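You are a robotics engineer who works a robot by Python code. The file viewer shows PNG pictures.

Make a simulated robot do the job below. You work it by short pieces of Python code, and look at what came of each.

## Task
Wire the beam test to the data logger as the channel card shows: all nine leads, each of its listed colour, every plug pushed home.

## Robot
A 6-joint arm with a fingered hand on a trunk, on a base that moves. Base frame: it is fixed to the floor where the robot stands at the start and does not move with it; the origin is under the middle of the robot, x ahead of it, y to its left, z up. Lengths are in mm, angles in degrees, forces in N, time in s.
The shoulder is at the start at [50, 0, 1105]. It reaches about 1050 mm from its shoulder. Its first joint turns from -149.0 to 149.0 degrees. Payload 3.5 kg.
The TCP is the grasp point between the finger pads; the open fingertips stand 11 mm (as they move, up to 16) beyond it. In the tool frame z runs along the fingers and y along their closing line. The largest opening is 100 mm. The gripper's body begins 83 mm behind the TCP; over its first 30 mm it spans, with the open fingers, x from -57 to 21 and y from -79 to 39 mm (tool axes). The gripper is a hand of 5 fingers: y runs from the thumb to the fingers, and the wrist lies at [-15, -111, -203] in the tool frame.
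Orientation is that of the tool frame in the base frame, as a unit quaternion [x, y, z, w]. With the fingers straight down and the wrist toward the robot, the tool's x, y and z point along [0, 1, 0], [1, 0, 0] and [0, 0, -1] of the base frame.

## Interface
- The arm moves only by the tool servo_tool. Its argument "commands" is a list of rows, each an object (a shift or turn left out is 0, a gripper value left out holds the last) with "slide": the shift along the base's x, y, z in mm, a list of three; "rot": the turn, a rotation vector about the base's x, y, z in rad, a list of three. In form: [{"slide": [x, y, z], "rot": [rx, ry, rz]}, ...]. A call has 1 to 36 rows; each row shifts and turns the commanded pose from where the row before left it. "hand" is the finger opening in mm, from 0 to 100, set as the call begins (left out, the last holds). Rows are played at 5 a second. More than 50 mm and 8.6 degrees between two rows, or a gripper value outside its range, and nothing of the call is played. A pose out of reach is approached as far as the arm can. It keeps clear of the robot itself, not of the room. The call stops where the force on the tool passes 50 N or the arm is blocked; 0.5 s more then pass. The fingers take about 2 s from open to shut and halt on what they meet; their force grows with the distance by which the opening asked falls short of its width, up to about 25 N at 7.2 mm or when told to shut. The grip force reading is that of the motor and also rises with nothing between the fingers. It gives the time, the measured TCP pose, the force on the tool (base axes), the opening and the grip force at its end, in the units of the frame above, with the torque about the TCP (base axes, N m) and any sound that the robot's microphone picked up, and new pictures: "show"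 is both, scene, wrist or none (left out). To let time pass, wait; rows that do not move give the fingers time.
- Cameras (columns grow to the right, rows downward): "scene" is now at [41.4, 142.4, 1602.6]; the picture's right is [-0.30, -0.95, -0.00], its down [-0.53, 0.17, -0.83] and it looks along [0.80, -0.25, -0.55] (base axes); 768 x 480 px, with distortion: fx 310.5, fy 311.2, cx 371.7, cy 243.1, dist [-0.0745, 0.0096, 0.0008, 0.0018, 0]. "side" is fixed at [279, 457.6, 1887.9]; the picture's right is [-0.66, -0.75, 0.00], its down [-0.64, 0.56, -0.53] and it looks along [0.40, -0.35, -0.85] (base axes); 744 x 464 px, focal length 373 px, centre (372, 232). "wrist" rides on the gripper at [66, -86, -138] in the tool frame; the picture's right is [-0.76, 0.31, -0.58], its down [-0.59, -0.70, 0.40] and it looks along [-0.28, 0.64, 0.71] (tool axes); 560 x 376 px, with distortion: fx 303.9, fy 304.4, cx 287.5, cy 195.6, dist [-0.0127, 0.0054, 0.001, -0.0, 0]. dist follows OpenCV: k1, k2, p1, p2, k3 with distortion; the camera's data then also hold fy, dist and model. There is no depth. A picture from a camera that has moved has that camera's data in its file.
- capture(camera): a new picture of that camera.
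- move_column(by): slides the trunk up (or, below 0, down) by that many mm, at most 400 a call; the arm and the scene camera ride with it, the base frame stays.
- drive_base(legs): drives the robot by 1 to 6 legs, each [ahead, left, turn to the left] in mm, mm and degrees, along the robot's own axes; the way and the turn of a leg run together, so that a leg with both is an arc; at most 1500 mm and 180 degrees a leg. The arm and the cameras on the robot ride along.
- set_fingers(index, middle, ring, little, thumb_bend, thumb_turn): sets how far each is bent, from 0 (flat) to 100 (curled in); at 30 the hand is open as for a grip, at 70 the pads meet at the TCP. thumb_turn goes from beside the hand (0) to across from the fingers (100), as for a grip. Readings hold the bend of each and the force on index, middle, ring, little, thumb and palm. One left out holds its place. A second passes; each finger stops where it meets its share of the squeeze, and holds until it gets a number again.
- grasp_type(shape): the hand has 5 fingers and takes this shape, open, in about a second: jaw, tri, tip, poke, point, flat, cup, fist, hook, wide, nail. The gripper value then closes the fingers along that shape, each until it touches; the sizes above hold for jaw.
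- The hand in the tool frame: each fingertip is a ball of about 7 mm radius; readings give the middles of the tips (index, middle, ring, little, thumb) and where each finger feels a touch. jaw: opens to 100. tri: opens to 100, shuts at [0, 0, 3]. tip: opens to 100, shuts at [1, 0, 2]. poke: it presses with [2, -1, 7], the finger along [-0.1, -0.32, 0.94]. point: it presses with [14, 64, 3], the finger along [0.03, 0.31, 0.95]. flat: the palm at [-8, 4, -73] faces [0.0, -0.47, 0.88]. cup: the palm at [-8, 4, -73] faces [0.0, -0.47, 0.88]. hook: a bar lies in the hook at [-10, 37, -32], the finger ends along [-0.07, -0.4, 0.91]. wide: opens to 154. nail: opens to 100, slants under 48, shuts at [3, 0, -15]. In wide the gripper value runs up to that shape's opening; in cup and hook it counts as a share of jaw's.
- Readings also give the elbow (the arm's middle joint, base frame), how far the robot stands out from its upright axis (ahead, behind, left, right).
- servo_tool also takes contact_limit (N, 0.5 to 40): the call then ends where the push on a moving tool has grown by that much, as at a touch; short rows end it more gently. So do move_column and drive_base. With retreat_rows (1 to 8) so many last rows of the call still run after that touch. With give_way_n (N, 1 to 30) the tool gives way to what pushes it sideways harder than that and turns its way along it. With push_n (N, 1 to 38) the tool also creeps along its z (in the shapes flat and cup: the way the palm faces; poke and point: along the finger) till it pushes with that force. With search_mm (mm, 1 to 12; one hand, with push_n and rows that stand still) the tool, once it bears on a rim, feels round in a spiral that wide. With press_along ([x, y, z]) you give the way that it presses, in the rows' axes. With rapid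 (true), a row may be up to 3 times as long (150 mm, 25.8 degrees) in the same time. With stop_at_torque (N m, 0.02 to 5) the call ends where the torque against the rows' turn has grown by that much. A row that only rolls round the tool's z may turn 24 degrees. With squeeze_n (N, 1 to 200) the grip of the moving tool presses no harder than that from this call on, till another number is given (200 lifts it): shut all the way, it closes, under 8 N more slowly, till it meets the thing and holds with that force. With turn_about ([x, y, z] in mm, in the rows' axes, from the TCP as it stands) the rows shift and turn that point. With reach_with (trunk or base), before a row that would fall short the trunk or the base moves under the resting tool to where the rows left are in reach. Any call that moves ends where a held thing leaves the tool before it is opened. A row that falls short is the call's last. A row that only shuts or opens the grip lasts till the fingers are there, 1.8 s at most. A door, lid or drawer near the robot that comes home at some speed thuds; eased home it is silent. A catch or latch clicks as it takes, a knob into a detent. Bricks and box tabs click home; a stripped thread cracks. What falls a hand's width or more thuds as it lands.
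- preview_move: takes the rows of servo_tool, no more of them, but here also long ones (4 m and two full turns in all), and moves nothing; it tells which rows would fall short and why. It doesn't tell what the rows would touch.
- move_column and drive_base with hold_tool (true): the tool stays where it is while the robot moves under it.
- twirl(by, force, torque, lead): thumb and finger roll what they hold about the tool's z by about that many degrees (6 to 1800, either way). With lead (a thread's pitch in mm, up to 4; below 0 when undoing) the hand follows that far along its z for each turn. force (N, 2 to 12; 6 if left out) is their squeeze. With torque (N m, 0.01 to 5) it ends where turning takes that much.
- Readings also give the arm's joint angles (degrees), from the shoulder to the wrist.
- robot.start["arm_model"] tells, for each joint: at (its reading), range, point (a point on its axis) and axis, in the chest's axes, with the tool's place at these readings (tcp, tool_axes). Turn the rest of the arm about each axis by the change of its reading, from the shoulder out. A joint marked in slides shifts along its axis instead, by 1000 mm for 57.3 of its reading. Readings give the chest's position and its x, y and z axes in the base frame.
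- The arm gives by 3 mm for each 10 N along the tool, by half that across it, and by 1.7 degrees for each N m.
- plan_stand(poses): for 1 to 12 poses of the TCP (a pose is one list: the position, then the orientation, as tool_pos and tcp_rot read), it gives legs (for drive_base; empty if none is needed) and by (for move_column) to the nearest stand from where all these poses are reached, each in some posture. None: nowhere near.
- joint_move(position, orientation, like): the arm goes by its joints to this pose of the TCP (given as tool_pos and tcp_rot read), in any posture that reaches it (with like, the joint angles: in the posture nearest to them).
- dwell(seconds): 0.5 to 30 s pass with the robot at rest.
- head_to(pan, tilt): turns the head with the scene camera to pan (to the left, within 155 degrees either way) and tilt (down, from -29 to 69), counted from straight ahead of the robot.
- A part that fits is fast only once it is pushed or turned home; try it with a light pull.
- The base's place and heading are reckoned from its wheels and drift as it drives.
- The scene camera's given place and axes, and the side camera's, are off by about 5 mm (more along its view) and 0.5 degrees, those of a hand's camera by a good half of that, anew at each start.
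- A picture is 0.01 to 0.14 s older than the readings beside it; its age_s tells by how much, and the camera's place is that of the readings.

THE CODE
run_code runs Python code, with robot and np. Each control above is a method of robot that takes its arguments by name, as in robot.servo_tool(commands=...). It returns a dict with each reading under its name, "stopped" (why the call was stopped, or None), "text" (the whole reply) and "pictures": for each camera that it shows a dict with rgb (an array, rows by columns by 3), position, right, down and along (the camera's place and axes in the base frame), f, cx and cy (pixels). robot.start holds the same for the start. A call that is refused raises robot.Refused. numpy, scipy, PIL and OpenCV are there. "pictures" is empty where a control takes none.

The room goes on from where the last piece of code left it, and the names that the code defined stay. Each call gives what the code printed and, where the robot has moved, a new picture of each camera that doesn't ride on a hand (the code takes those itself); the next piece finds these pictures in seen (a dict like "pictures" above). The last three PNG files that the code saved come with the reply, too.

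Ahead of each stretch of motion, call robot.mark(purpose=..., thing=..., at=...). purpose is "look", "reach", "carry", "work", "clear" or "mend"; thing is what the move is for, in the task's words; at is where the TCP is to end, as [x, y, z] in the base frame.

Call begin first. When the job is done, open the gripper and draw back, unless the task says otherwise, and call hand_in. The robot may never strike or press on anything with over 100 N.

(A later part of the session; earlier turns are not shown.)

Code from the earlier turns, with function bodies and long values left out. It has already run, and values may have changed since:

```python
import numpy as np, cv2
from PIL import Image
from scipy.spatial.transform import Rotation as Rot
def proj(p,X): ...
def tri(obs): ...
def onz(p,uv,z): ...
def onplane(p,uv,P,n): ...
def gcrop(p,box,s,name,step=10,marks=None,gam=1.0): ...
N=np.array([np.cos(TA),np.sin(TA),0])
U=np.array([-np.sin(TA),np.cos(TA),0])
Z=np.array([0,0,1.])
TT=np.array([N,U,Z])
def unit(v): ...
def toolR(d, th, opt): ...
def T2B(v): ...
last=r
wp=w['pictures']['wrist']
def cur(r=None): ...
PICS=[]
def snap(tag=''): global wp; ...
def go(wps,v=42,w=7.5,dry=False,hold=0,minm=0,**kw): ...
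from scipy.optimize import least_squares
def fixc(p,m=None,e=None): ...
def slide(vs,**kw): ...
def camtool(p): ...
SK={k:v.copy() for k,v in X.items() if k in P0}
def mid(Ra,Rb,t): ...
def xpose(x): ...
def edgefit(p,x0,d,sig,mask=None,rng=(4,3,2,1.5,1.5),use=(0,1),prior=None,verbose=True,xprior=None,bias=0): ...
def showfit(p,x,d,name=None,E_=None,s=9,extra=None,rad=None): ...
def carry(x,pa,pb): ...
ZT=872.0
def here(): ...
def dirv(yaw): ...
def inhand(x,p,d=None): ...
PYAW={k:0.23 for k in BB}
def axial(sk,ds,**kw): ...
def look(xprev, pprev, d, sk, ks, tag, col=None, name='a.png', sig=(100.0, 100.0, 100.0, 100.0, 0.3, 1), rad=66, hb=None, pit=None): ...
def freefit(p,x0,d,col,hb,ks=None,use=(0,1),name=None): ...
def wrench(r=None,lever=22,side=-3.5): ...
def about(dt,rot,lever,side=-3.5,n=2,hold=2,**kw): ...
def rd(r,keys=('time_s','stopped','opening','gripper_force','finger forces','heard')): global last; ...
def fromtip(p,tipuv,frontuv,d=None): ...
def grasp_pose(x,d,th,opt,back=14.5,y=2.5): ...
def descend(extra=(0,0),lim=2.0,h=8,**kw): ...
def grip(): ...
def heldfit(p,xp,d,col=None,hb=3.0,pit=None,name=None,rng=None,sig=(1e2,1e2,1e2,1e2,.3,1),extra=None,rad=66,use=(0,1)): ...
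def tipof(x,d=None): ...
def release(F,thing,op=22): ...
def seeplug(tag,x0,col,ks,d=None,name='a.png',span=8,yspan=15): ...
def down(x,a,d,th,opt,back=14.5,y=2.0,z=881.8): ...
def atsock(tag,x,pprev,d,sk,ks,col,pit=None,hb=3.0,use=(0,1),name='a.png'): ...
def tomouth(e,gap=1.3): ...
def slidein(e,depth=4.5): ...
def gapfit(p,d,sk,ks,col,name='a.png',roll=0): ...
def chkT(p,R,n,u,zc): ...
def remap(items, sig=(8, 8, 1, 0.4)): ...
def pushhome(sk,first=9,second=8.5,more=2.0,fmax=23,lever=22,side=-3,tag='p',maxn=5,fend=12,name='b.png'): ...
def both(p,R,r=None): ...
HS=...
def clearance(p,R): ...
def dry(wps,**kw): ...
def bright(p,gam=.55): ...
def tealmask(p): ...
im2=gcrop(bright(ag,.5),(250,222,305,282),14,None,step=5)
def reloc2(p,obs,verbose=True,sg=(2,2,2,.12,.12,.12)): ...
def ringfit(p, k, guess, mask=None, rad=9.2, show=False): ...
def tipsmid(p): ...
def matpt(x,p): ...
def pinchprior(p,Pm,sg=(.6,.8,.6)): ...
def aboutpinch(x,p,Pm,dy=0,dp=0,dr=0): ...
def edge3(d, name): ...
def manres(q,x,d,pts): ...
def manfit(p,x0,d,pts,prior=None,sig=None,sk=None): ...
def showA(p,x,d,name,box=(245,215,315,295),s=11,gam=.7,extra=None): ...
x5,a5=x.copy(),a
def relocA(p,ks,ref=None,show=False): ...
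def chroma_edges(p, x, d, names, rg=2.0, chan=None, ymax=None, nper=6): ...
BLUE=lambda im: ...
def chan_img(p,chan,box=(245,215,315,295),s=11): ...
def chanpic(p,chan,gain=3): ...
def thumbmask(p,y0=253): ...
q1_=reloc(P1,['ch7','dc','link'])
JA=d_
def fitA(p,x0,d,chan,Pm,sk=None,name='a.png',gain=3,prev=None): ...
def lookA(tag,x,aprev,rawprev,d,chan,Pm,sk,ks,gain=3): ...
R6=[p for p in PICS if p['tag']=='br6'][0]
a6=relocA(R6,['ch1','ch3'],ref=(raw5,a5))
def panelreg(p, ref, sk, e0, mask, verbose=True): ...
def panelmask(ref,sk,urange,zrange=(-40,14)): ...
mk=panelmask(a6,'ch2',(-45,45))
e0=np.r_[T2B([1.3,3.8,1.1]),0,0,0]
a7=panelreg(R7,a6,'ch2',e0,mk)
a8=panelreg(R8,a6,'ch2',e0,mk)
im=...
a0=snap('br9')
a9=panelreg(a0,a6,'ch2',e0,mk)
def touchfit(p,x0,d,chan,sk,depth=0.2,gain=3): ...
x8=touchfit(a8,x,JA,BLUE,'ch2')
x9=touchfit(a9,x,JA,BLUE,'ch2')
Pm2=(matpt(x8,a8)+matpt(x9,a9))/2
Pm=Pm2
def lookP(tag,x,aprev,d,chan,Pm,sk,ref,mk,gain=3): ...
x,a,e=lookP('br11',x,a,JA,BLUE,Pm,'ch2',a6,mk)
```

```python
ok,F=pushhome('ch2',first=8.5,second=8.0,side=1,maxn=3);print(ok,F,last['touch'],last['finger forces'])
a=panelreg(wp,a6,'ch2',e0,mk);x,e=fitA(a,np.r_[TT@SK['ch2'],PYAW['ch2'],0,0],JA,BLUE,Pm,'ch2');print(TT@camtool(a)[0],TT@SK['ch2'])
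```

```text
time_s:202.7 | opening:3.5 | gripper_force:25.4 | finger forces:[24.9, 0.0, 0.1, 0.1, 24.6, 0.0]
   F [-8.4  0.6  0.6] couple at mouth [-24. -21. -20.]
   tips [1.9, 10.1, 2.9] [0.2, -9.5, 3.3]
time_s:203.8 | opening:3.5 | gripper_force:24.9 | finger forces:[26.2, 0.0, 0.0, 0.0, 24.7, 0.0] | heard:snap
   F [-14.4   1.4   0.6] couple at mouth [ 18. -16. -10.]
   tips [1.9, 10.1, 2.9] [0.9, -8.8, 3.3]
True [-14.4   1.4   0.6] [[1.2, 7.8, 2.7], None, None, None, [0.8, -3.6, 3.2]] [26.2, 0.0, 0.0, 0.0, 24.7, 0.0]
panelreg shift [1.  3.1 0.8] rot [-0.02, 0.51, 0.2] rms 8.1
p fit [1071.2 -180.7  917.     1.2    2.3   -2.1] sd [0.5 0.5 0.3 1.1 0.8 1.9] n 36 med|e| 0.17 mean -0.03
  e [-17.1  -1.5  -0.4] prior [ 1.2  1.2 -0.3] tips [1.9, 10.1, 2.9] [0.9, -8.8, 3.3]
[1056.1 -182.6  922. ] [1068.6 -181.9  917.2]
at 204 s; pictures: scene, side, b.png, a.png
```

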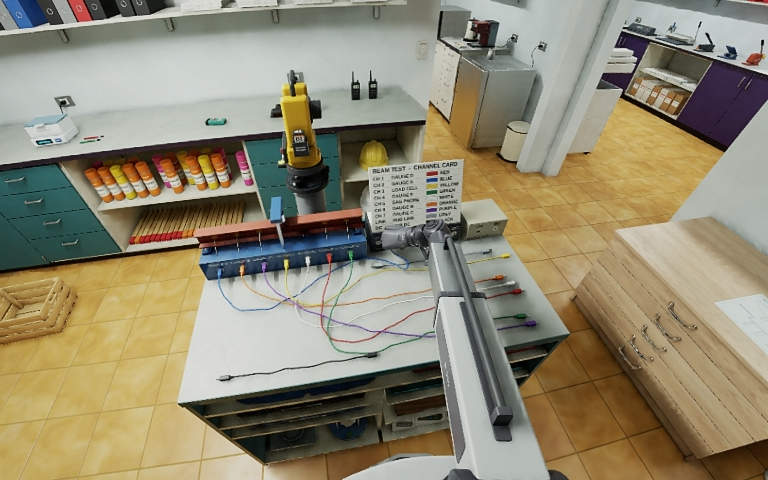

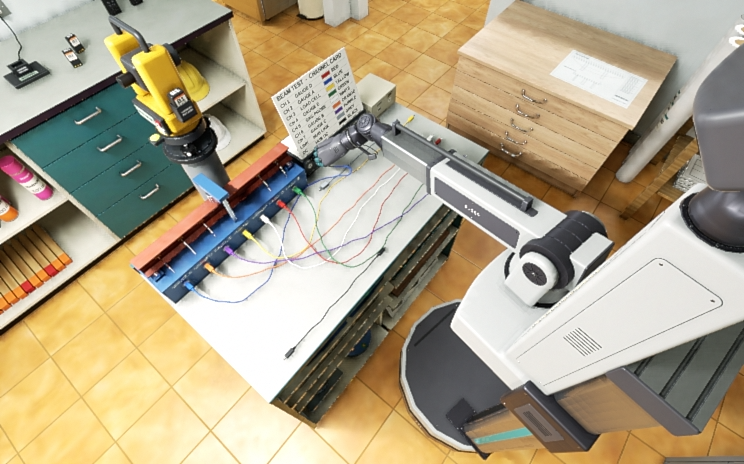

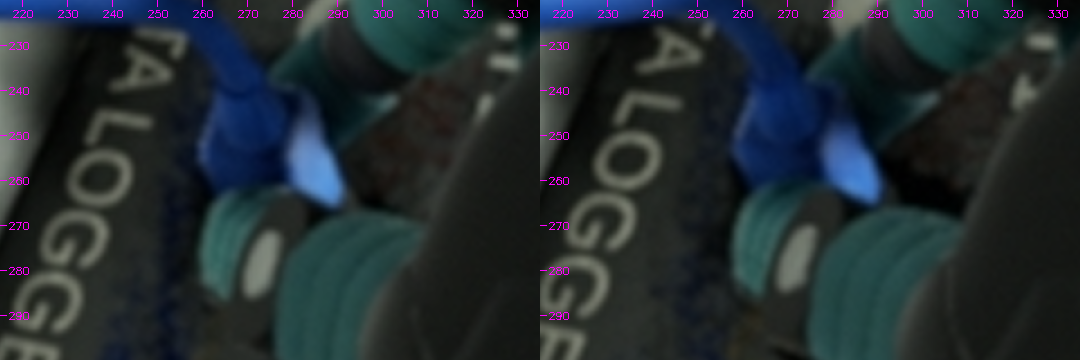

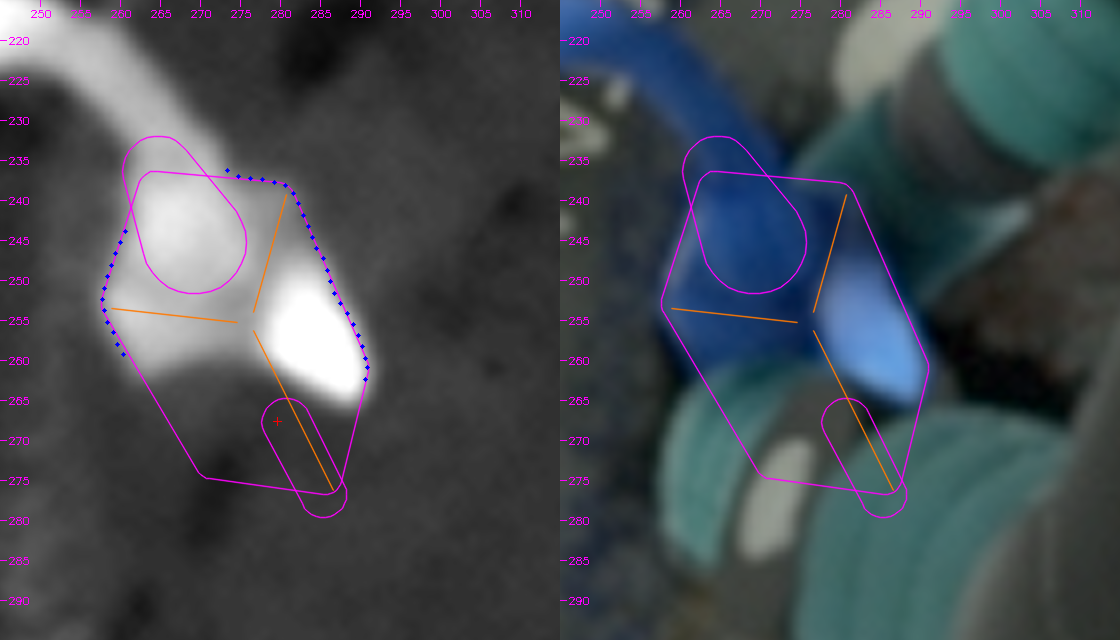

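```python
release(F,'blue lead, right plug',op=16);print(last['touch'],last['bend'])
a0=snap('br12');a12=relocA(a0,['ch3','ch4'],show=True)
gcrop(bright(a0,.75),(0,0,560,376),2.4,'b.png',step=20)
im=gcrop(a5,(195,115,265,195),10,None,step=5);im2=gcrop(bright(q1_,.7),(225,295,295,375),10,None,step=5)
Image.fromarray(np.hstack([im,im2])).save('a.png')
```

```text
time_s:205.1 | opening:19.2 | gripper_force:0.1 | finger forces:[0.0, 0.0, 0.0, 0.1, 0.1, 0.0]
   table [1049.7 -188.3  920.1] F [ 0.4  0.1 -0.3] M [0.021, 0.006, 0.02]
Traceback (most recent call last):
  File "code121", line 1, in <module>
    release(F,'blue lead, right plug',op=16);print(last['touch'],last['bend'])
                                                   ~~~~^^^^^^^^^
KeyError: 'touch'
at 205 s; pictures: scene, side
```

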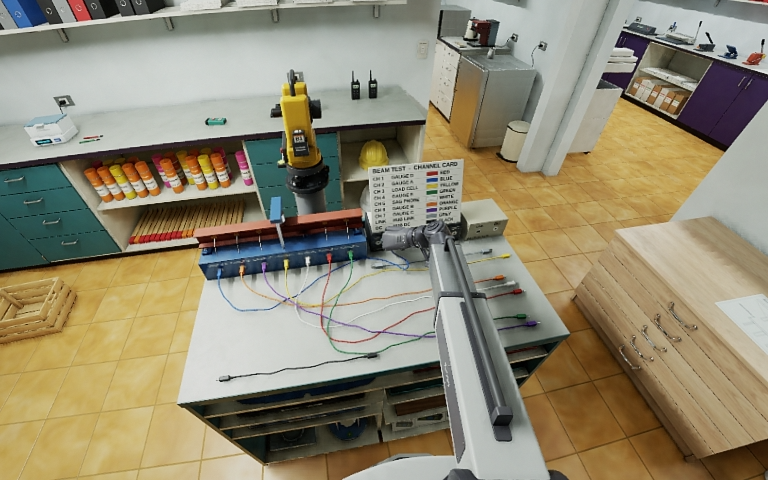

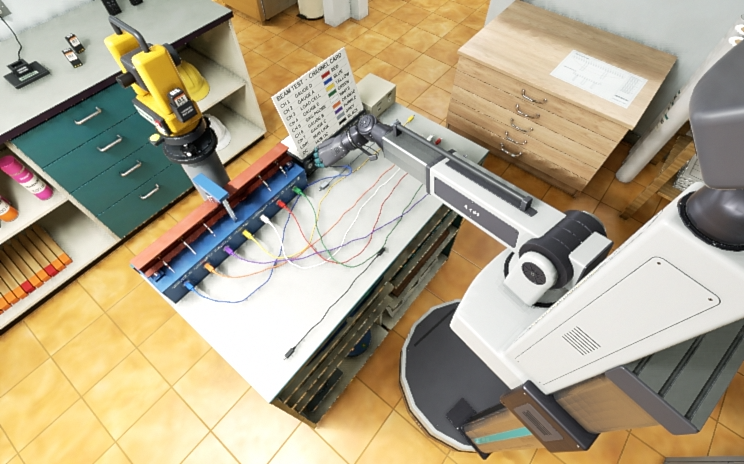

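```python
a0=snap('br12');a12=relocA(a0,['ch3','ch4'],ref=(R6,a6),show=True)
gcrop(bright(a0,.75),(0,0,560,376),2.4,'b.png',step=20)
im=gcrop(a5,(195,115,265,195),10,None,step=5);im2=gcrop(bright(q1_,.7),(225,295,295,375),10,None,step=5)
Image.fromarray(np.hstack([im,im2])).save('a.png')
sc=robot.capture(camera='scene')['pictures']['scene'];sd_=robot.capture(camera='side')['pictures']['side']
Image.fromarray(np.hstack([gcrop(sc,(345,225,445,305),8,None),gcrop(sd_,(290,135,390,215),8,None)])).save('c.png')
```

```text
ch3 n 45 b 1.02 med 0.05 [264.9 325.2]
reloc ['ch3'] shift [-0.5  3.8  1.2] rot [0.02, -0.01, 0.04] res [0.0, -0.0]
at 205 s; pictures: b.png, a.png, c.png
```

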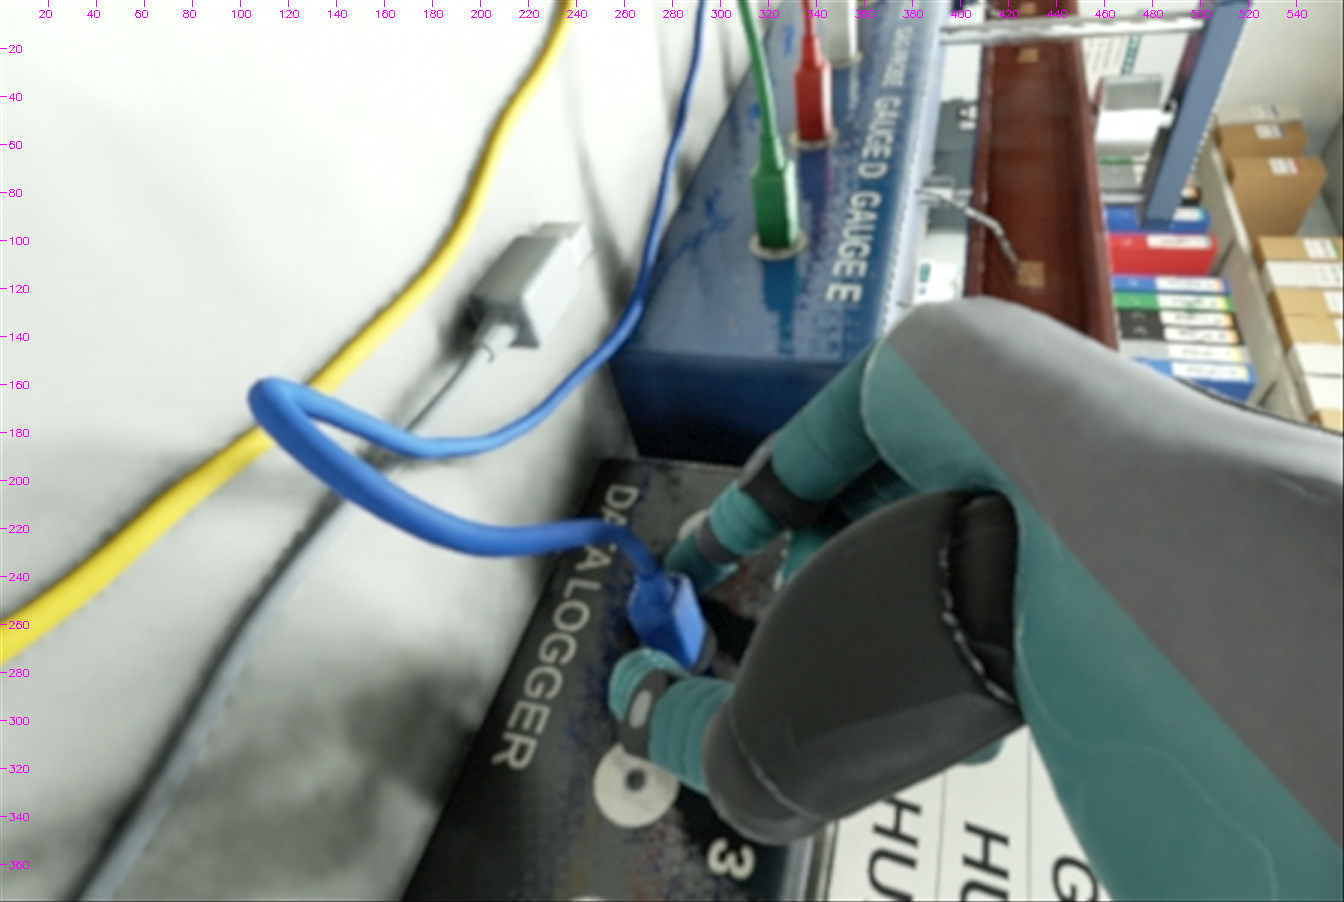

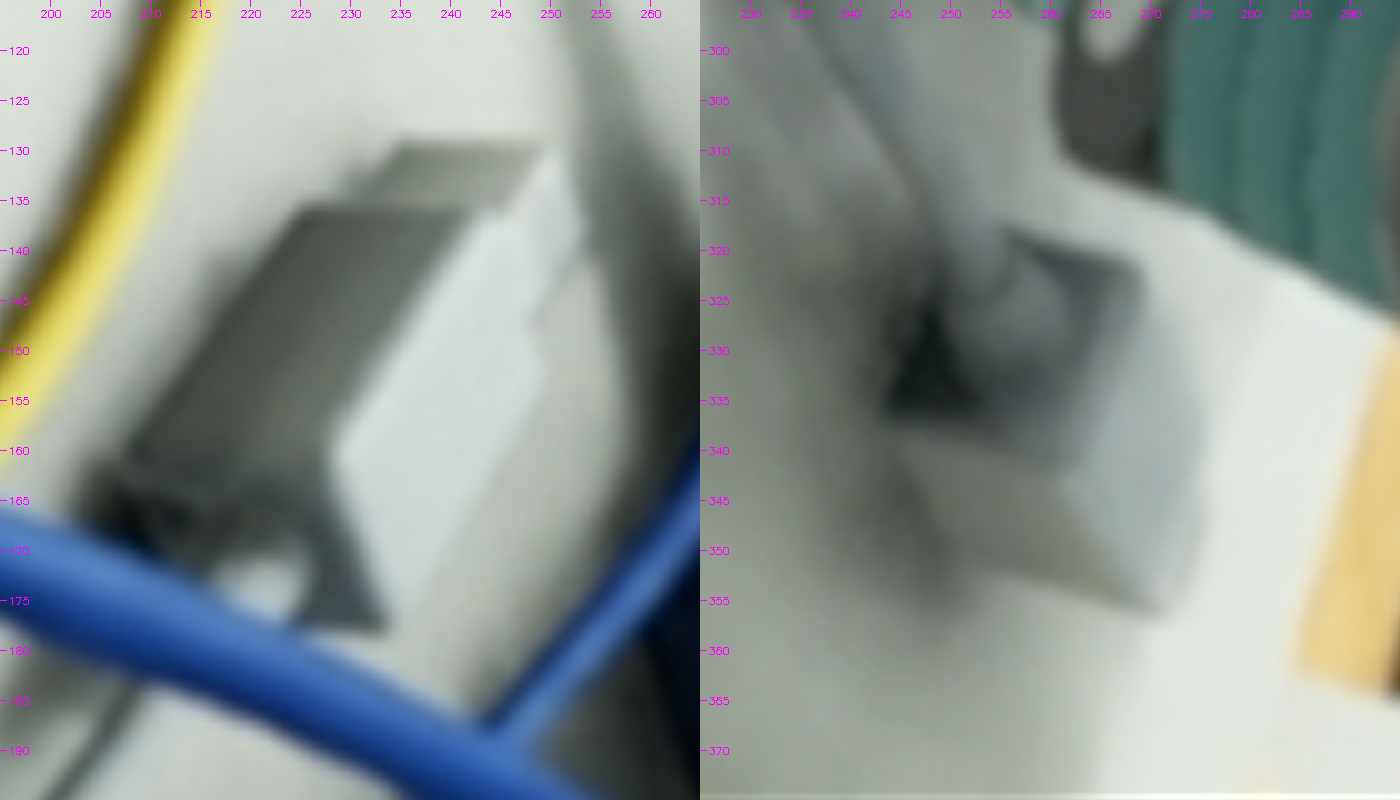

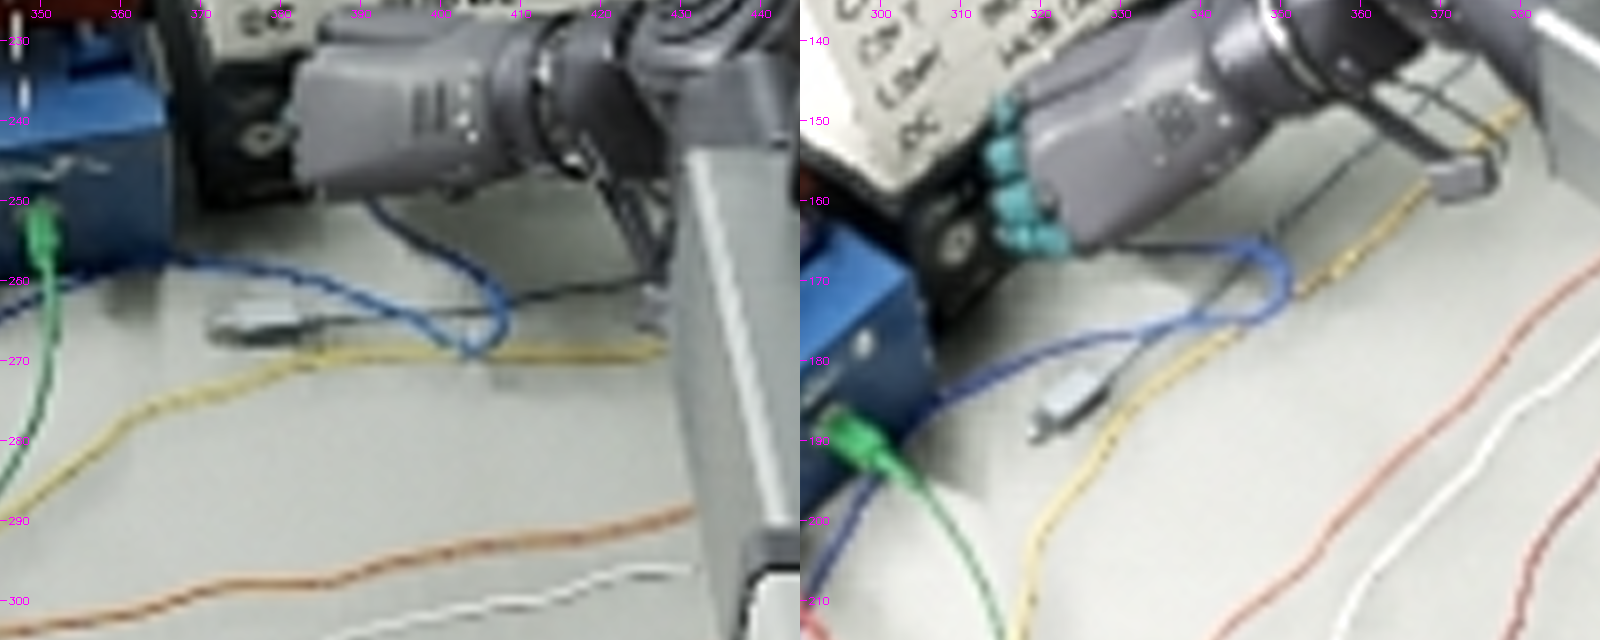

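```python
cl=[(a5,0,'b',1,-1,(207.3,160.5)),(a5,0,'f',1,-1,(225,135.7)),(a5,0,'f',1,1,(242.5,135.8)),(a5,0,'b',1,1,(228,160.5)),(a5,0,'b',-1,1,(233.8,178.3)),(a5,0,'f',-1,1,(249.3,152)),(a5,0,'n',1,-1,(234.7,129.3)),(a5,0,'n',1,1,(250,129.3)),(a5,0,'n',-1,1,(253.7,140)),
    (q1_,1,'b',-1,-1,(243,337.3)),(q1_,1,'b',-1,1,(262.2,342)),(q1_,1,'b',1,1,(268.8,321.5)),(q1_,1,'f',-1,1,(271.3,356.7)),(q1_,1,'f',-1,-1,(252,352)),(q1_,1,'f',1,1,(275.7,337.5))]
def f(v):
    L,W,H,pl,nw,nh=v[6:];o_=[]
    for p_,i,k,sy,sz,uv in cl:
        o,R=xpose([v[3*i],v[3*i+1],ZT+H/2,v[3*i+2],0,0]);P={'b':[-L+.2,sy*(W/2-.2),sz*(H/2-.2)],'f':[-.2,sy*(W/2-.2),sz*(H/2-.2)],'n':[pl,sy*nw/2,sz*nh/2]}[k]
        o_.append(proj(fixc(p_),o+R@np.array(P))[0]-uv)
    return np.concatenate(o_)
s=least_squares(f,[995,-120,90,991,-545,-90,26,15,12,12,11,8],loss='soft_l1',f_scale=.7);print(s.x,np.round(s.fun,1),np.sqrt(np.diag(np.linalg.pinv(s.jac.T@s.jac)))*.5)
v=s.x;G=dict(L=v[6],W=v[7],H=v[8],pl=v[9],nw=v[10],nh=v[11],sl=10,s0=3.6,s1=2.4,r=.8,rn=.3,pr=4)
xgl=np.r_[v[0],v[1],ZT+G['H']/2,v[2],0,0];xgr=np.r_[v[3],v[4],ZT+G['H']/2,v[5],0,0]
for uv in[(317.2,85),(335.6,84.8),(336.3,109.7),(319,109.7)]: print('hole',TT@(onplane(fixc(q1_),uv,SK['link'],N)-SK['link']))
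Image.fromarray(np.hstack([showfit(a5,xgl,G,None,rad=50,s=8),showfit(bright(q1_),xgr,G,None,rad=50,s=8)])).save('a.png')
for uv in[(160,135),(180,112),(190,92),(200,65)]: print('yellow',TT@onz(fixc(a12),uv,ZT+2))
for nm,pa,pb in[('blue apex',(408,265),(351,170))]: print(nm,TT@tri([(sc,pa),(sd_,pb)])[0])
```

```text
[ 997.3 -121.2   86.6  990.7 -544.3  -91.    25.8   13.9   13.9   10.9    8.4   11.7] [-0.  -0.7  0.3 -0.6  1.6 -0.  -0.6  0.6  0.2  0.3  0.   0.9 -0.3 -0.3  0.2  0.1 -0.5 -0.1  0.4 -0.6 -0.2  0.3  0.5  0.9 -2.2 -0.1 -0.1 -0.8 -0.1
  0.2] [0.3 0.4 0.7 0.3 0.7 0.9 0.4 0.3 0.3 0.5 0.5 0.5]
hole [ 0.   6.6 -4.6]
hole [-0.   6.7  4.6]
hole [-0.  -6.6  4.4]
hole [-0.  -6.9 -4.7]
yellow [ 974.1 -171.8  874. ]
yellow [ 974.8 -153.8  874. ]
yellow [ 972.1 -140.9  874. ]
yellow [ 966.6 -124.8  874. ]
blue apex [ 932.6 -214.6  934.4]
at 205 s; pictures: a.png
```

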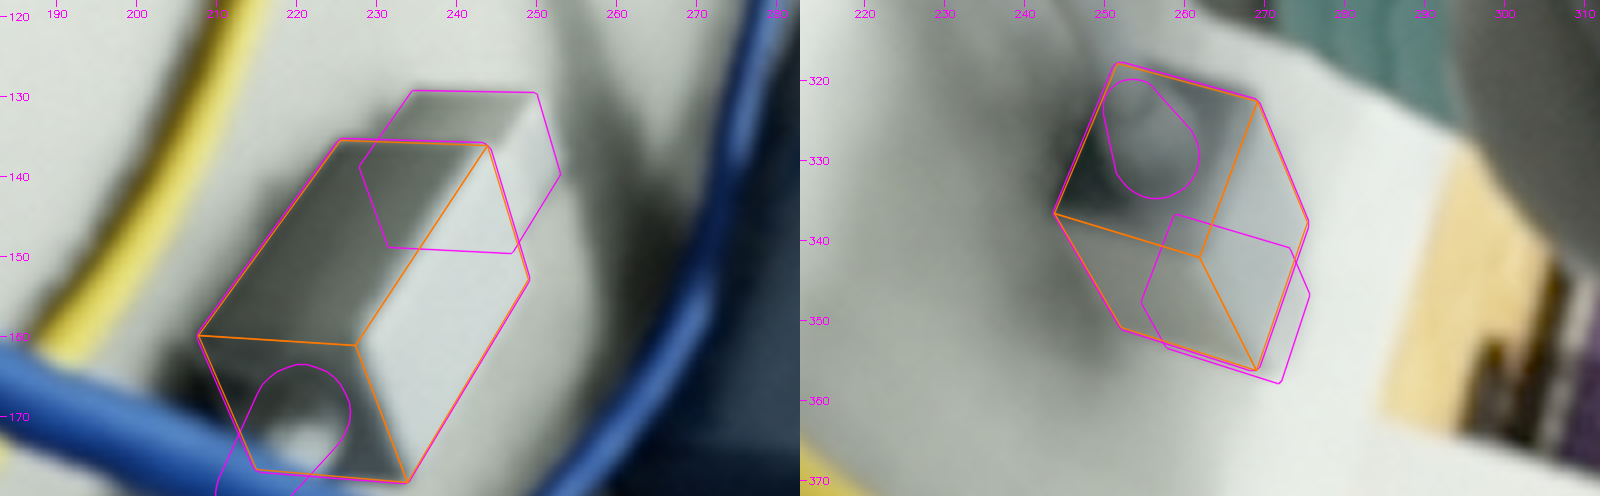

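```python
G.update(L=25.8,W=13.9,H=13.9,pl=11.0,nw=8.2,nh=11.7)
def toolRV(d,V,th,opt):
    d=unit(d);t=np.radians(th);z=np.sin(t)*d-np.cos(t)*V;x=np.cos(t)*d+np.sin(t)*V
    if opt=='A':x=-x
    return np.array([x,np.cross(z,x),z]).T
HS[3]=((8,27,-62),13)
SK['hlink']=T2B([1060,-523,917.2]);SK['hdc']=T2B([1063,-594,917.2]);PYAW['hlink']=PYAW['hdc']=2.
THG=38
for nm,p_,R_ in[('pickL',T2B([996,-137,884]),toolR(dirv(81),THG,'B')),('link B',SK['link']-N*16+Z*2.5,toolRV(N,-U,THG,'B')),('pickR A',T2B([991,-529,884]),toolR(dirv(-91),43,'A')),('hlink A',SK['hlink']-N*16+Z*2.5,toolRV(N,U,43,'A')),('pickR B',T2B([991,-529,884]),toolR(dirv(-68),40,'B')),('hlink B',SK['hlink']-N*16+Z*2.5,toolRV(N,-U,40,'B'))]:
    print(nm,both(p_,R_),clearance(p_,R_))
Rg=toolR(dirv(81),THG,'B');o,R=xpose(xgl);pg=o-R[:,0]*15.5-Rg@np.array([0,0,3.]);pg[2]=912
p0,R_0=cur()
wps=[(p0+T2B([-10,0,24]),R_0),(T2B([1005,-165,975]),mid(R_0,Rg,.35)),(T2B([994,-140,962]),mid(R_0,Rg,.85)),(pg,Rg)]
dry(wps)
for p_ in PICS[:3]: print(p_['tag'],proj(fixc(p_),[SK['hlink'],SK['hdc']]))
Image.fromarray(gcrop(sc,(455,195,515,245),14,None)).save('a.png')
```

```text
pickL ([[0, 74, 0, 7, -131, 42, 163], [0, 74, 0, 7, 49, -42, -17]], 609) (7.1, 'table', 6)
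link B ([[22, 77, 0, 16, -125, 78, -97], [22, 77, 0, 16, 55, -78, 83]], 759) (5.9, 'log', 0)
pickR A ([[12, 76, 0, 11, 144, 28, 167], [12, 76, 0, 11, -36, -28, -13]], 665) (15.5, 'table', 2)
hlink A ([[8, 75, 0, 12, 137, 33, 55], [8, 75, 0, 12, -43, -33, -125]], 686) (2.2, 'hub', 6)
pickR B ([[5, 77, 0, 18, 129, 91, -18], [5, 77, 0, 18, -51, -91, 162]], 799) (5.1, 'table', 6)
hlink B ([[30, 78, 0, 20, -126, 83, -100], [30, 78, 0, 20, 54, -83, 80]], 824) (4.3, 'hub', 0)
18 [(15.3, 'log', 0), (23.6, 'log', 0), (30.8, 'log', 0), (37.7, 'log', 0), (43.0, 'log', 0), (46.6, 'log', 0), (48.3, 'log', 0), (49.2, 'log', 0), (49.7, 'log', 0), (50.0, 'log', 0), (50.0, 'log', 0), (49.7, 'log', 0), (49.2, 'log', 0), (48.4, 'log', 0), (47.6, 'log', 0), (38.4, 'log', 2), (31.6, 'log', 2), (30.8, 'log', 2)]
[[56, -57, -136], [55, -55, -113], [54, -53, -90], [51, -50, -67], [49, -48, -44], [46, -46, -22], [47, -44, -14]] margin 36
every row is in reach
fingertips at the last pose, as now bent (base frame): [[1022.0, 48.0, 908.0], [990.0, 15.0, 937.0], [987.0, -2.0, 934.0], [988.0, -15.0, 934.0], [988.0, 48.0, 910.0]]
t1 [[544.9 299.5]
 [590.5 316.9]]
t2 [[1276.7  499.2]
 [1568.5  588. ]]
t3 [[ 6930.7  2155.3]
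 [11253.8  3435.7]]
at 205 s; pictures: scene, side, a.png
```

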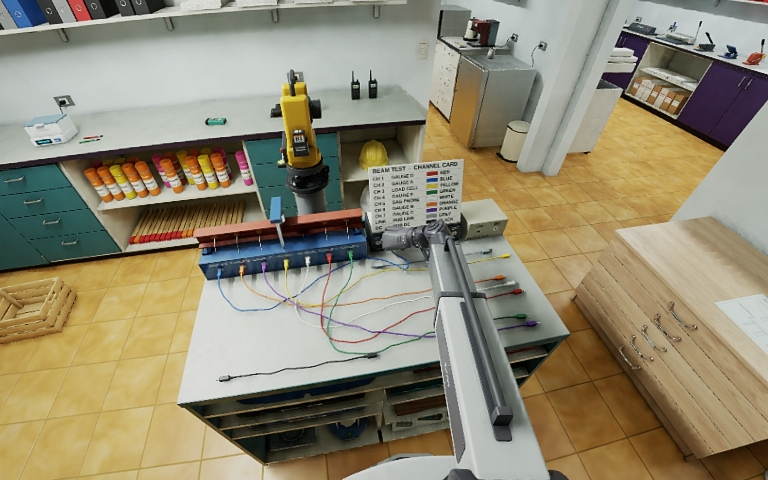

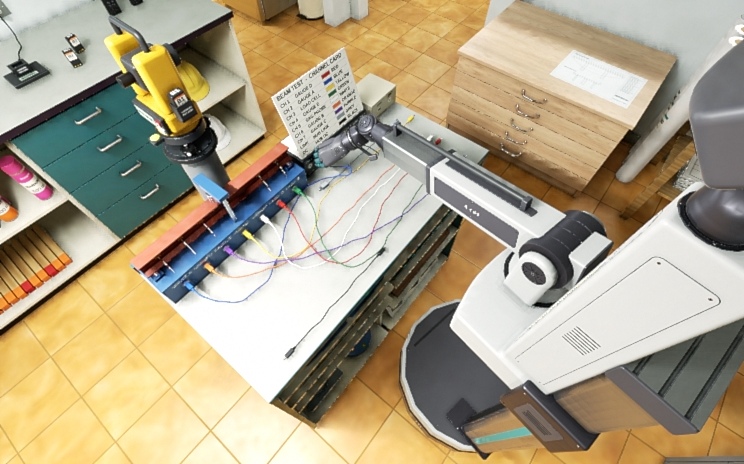

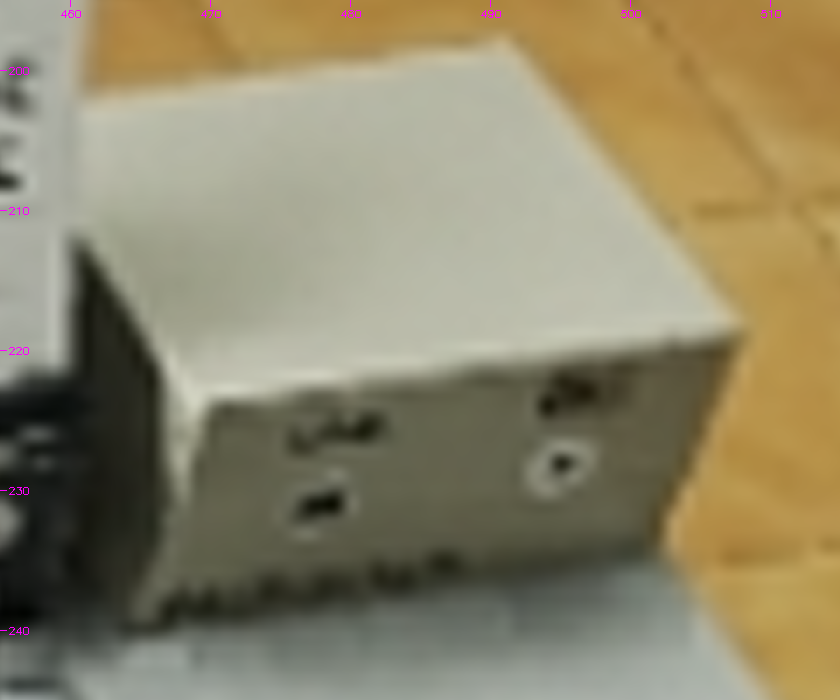

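```python
robot.mark(purpose='reach',thing='grey lead, left plug',at=list(pg-Z*28))
go(wps,hand=19)
a0=snap('gl1');gcrop(bright(a0,.85),(0,0,560,376),2.4,'b.png',step=20,marks=proj(fixc(a0),list(SK.values())));print(last['fingertips'])
showfit(a0,xgl,G,'a.png',rad=70);
```

```text
time_s:209.1 | opening:24.3 | gripper_force:0.0 | finger forces:[0.1, 0.1, 0.1, 0.1, 0.0, 0.0]
   table [ 996.3 -137.8  910. ] err [ 0.2  0.8 -2. ] [ 0.3 -0.  -0.1] F [ 1.4 -0.2  0.4]
[[1.0, 16.7, 3.2], [-8.4, -11.8, -31.9], [-23.4, -17.1, -40.6], [-33.5, -14.5, -48.8], [0.8, -17.9, 3.5]]
at 209 s; pictures: scene, side, b.png, a.png
```

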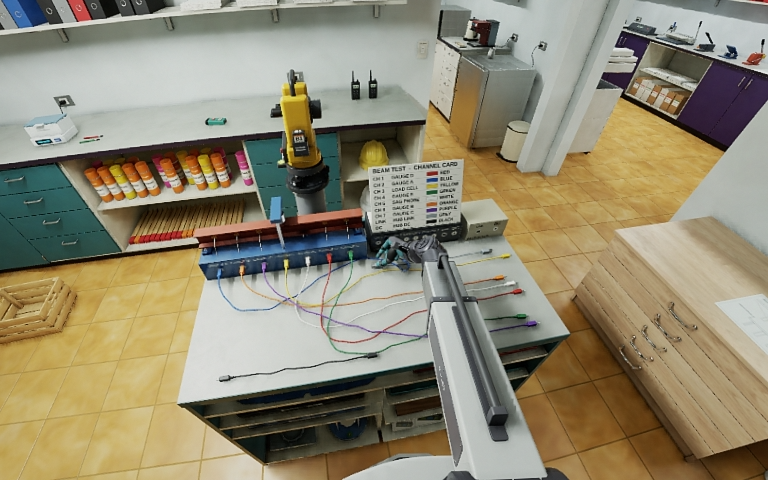

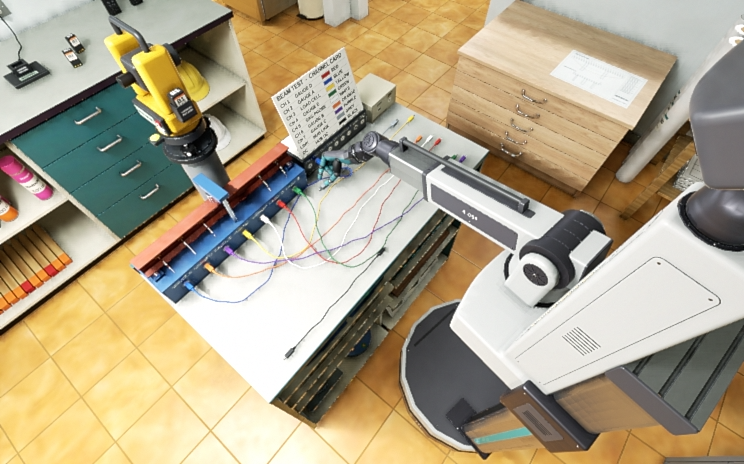

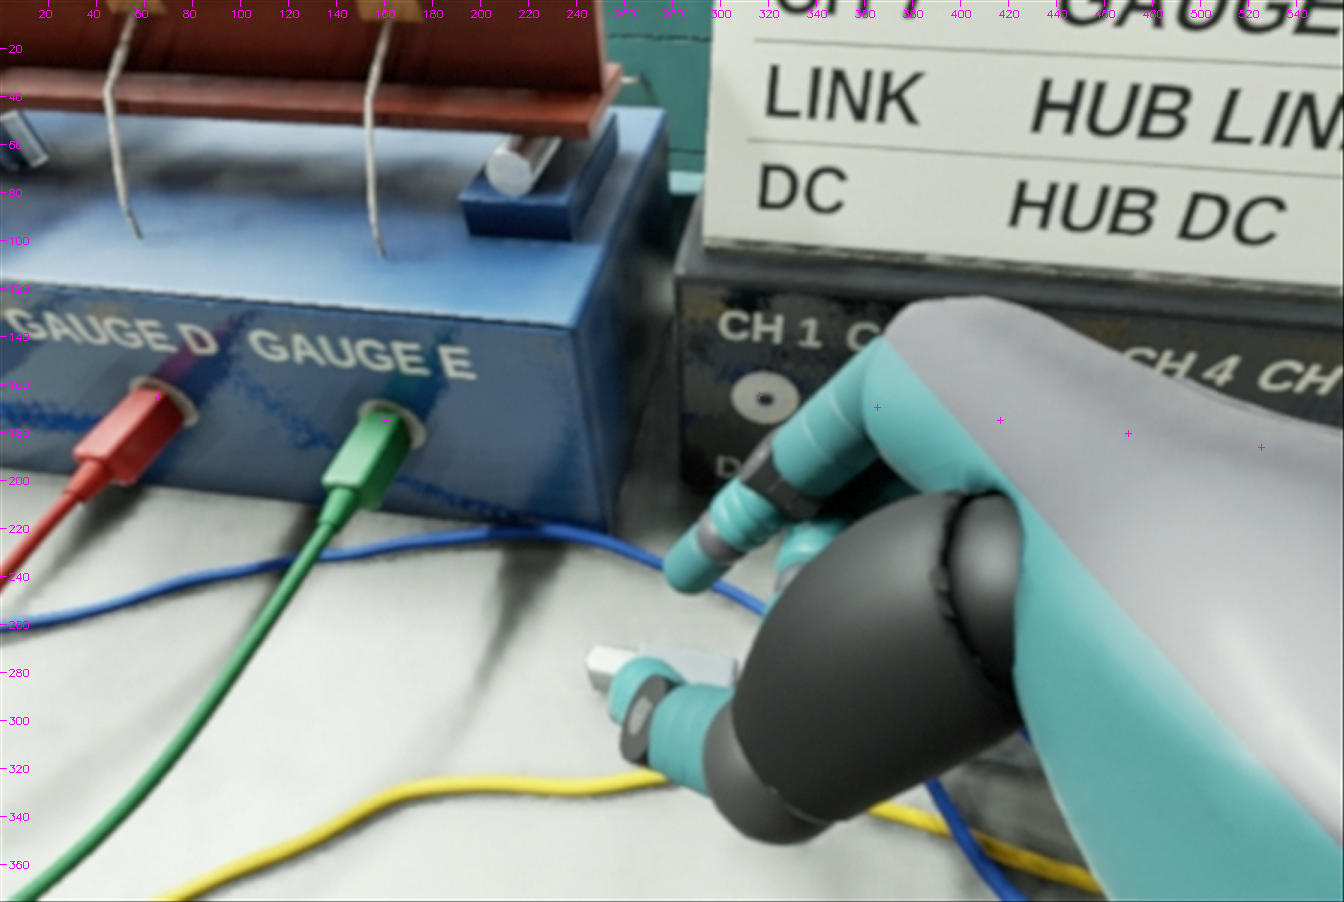

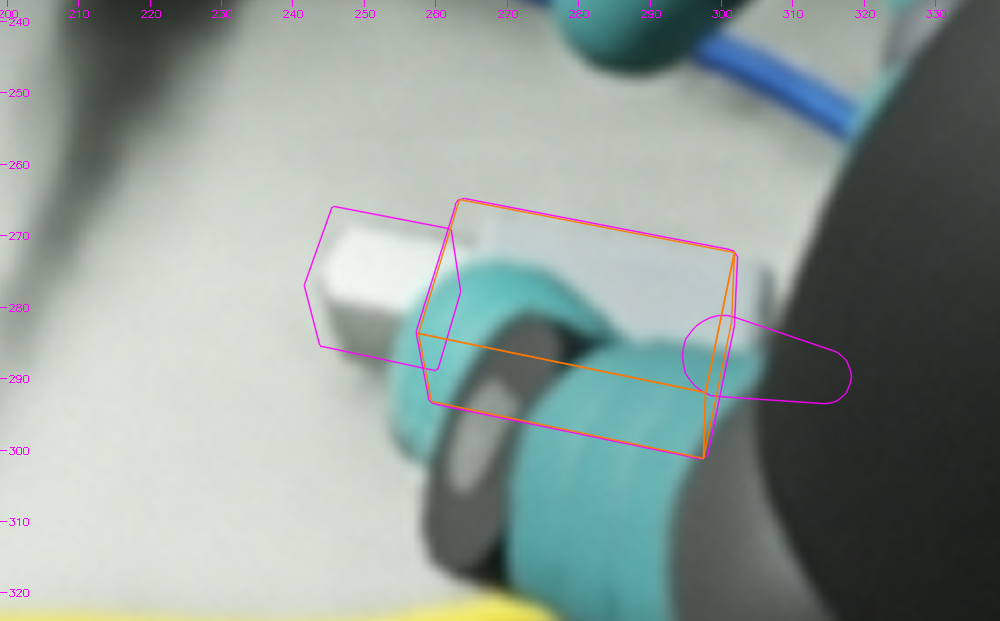

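```python
a=reloc2(a0,{'ch1':ringfit(a0,'ch1',(318.5,166),show=True)})
x,E_=edgefit(a,xgl,G,[1.5,1.5,.001,2,.001,.001],rng=(3,2,1.5));inhand(x,a,G)
pg=xpose(x)[0]-xpose(x)[1][:,0]*15.0;Rg=toolR(dirv(83),THG,'B');pg=pg-Rg@np.array([0,.5,3.]);pg[2]=882.6
tp,tR=camtool(a);dd=pg-tp;w_=Rot.from_matrix(Rg@tR.T).as_rotvec();print(TT@dd)
hz=dd*[1,1,0];vz=dd*[0,0,1]
rows=[{'slide':[float(v) for v in hz*i+vz*j],'rot':[float(v) for v in w_*i]} for i,j in zip([.5,.5,0,0,0,0],[.17,.18,.18,.18,.17,.12])]
r=robot.servo_tool(commands=rows,contact_limit=7);rd(r);print(here(),TT@np.array(r['force']),r.get('touch'),r['moment'])
a0=snap('gl2');a2=reloc2(a0,{'ch1':ringfit(a0,'ch1',proj(fixc(a0),SK['ch1'])[0]+[1.5,2],show=True)})
x,E_=edgefit(a2,x,G,[1.5,1.5,.001,2,.001,.001],rng=(3,2,1.5));inhand(x,a2,G);showfit(a2,x,G,'a.png',E_,rad=70);a=a2
gcrop(bright(a0,.85),(0,0,560,376),2,'b.png',step=20);
```

```text
ch1 n 56 b 0.69 med 0.04 [318.6 165.8]
reloc ['ch1'] shift [0.4 1.8 0.5] rot [0.02, -0.01, 0.02] res [-0.0, -0.0]
gl1 fit [ 996.6 -121.4  878.9   88.    -0.    -0. ] sd [0.1 0.1 0.  0.7 0.  0. ] n 51 med|e| 0.3 mean 0.12
   centre in tool [-18.8   0.   24.9] tcp [ 996.  -134.9  910.1]
[ -0.7  -3.2 -27.5]
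time_s:210.8 | opening:24.1 | gripper_force:0.1 | finger forces:[0.0, 0.0, 0.0, 0.1, 0.0, 0.1]
[ 994.6 -141.6  884.6] [-0.5  0.8  2.2] None [-0.09, -0.12, -0.02]
ch1 n 72 b 0.86 med 0.05 [318.5 135.4]
reloc ['ch1'] shift [-0.4  3.9 -0.1] rot [0.03, 0.01, 0.04] res [-0.0, -0.0]
gl2 fit [ 996.5 -121.7  878.9   89.7   -0.    -0. ] sd [0.1 0.1 0.  0.5 0.  0. ] n 44 med|e| 0.3 mean -0.0
   centre in tool [0.3 0.7 7.4] tcp [ 995.2 -139.3  884.6]
at 211 s; pictures: scene, side, a.png, b.png
```

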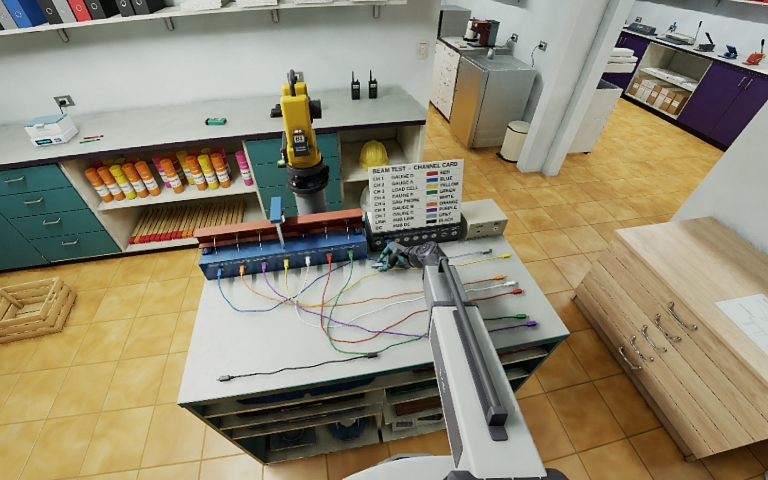

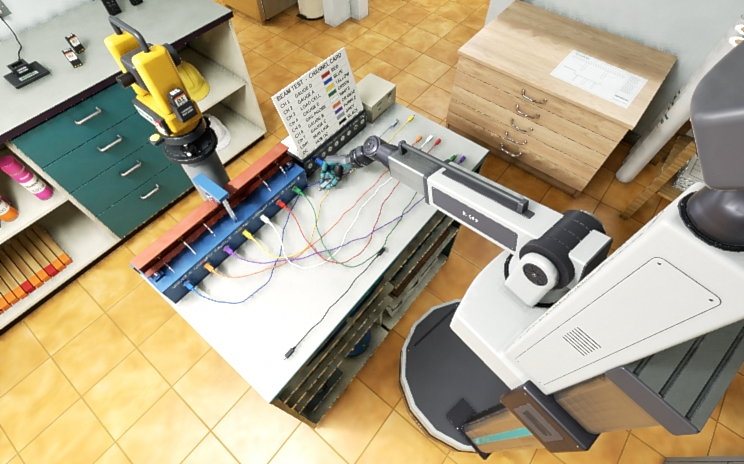

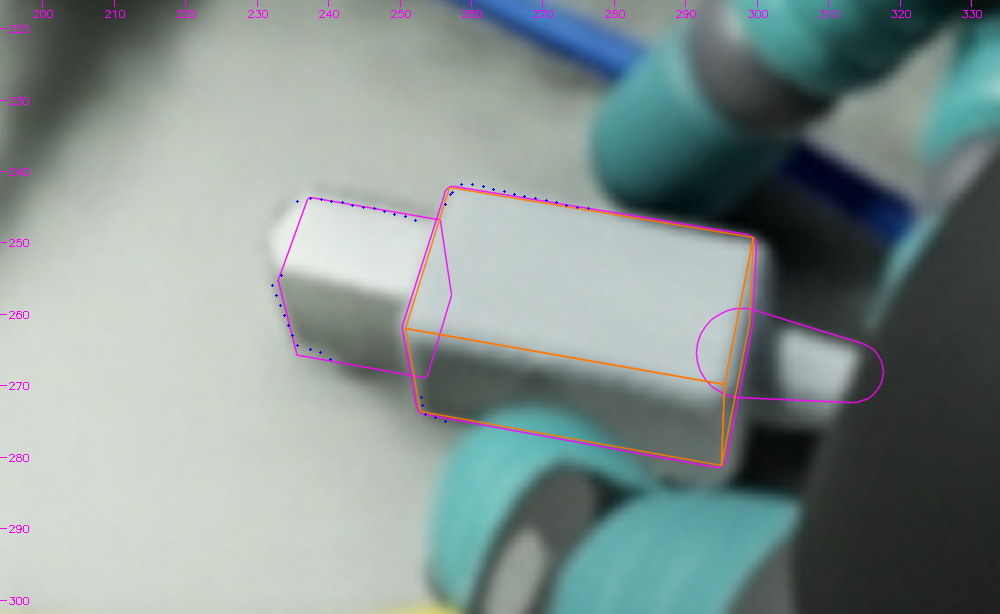

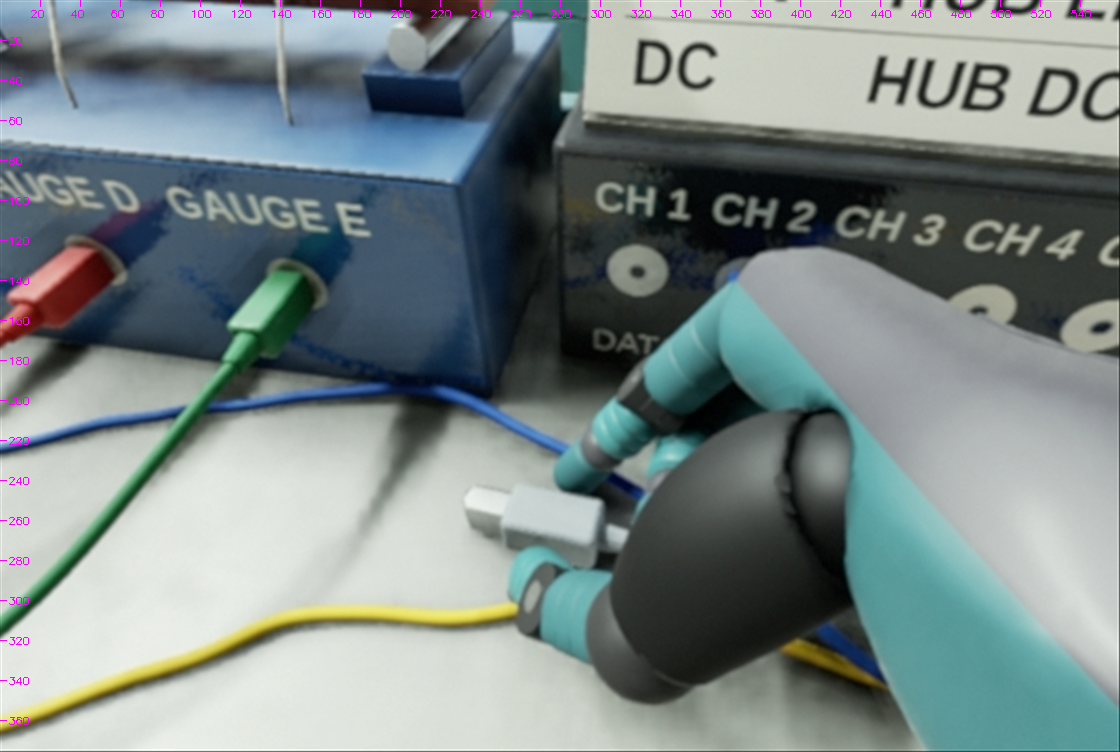

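```python
g=a['rgb'].astype(np.float32);gg=np.clip((g-100)*1.9,0,255).astype(np.uint8)
Image.fromarray(np.vstack([gcrop(gg,(222,232,322,292),14,None,step=5)])).save('a.png')
```

```text
at 211 s; pictures: a.png
```

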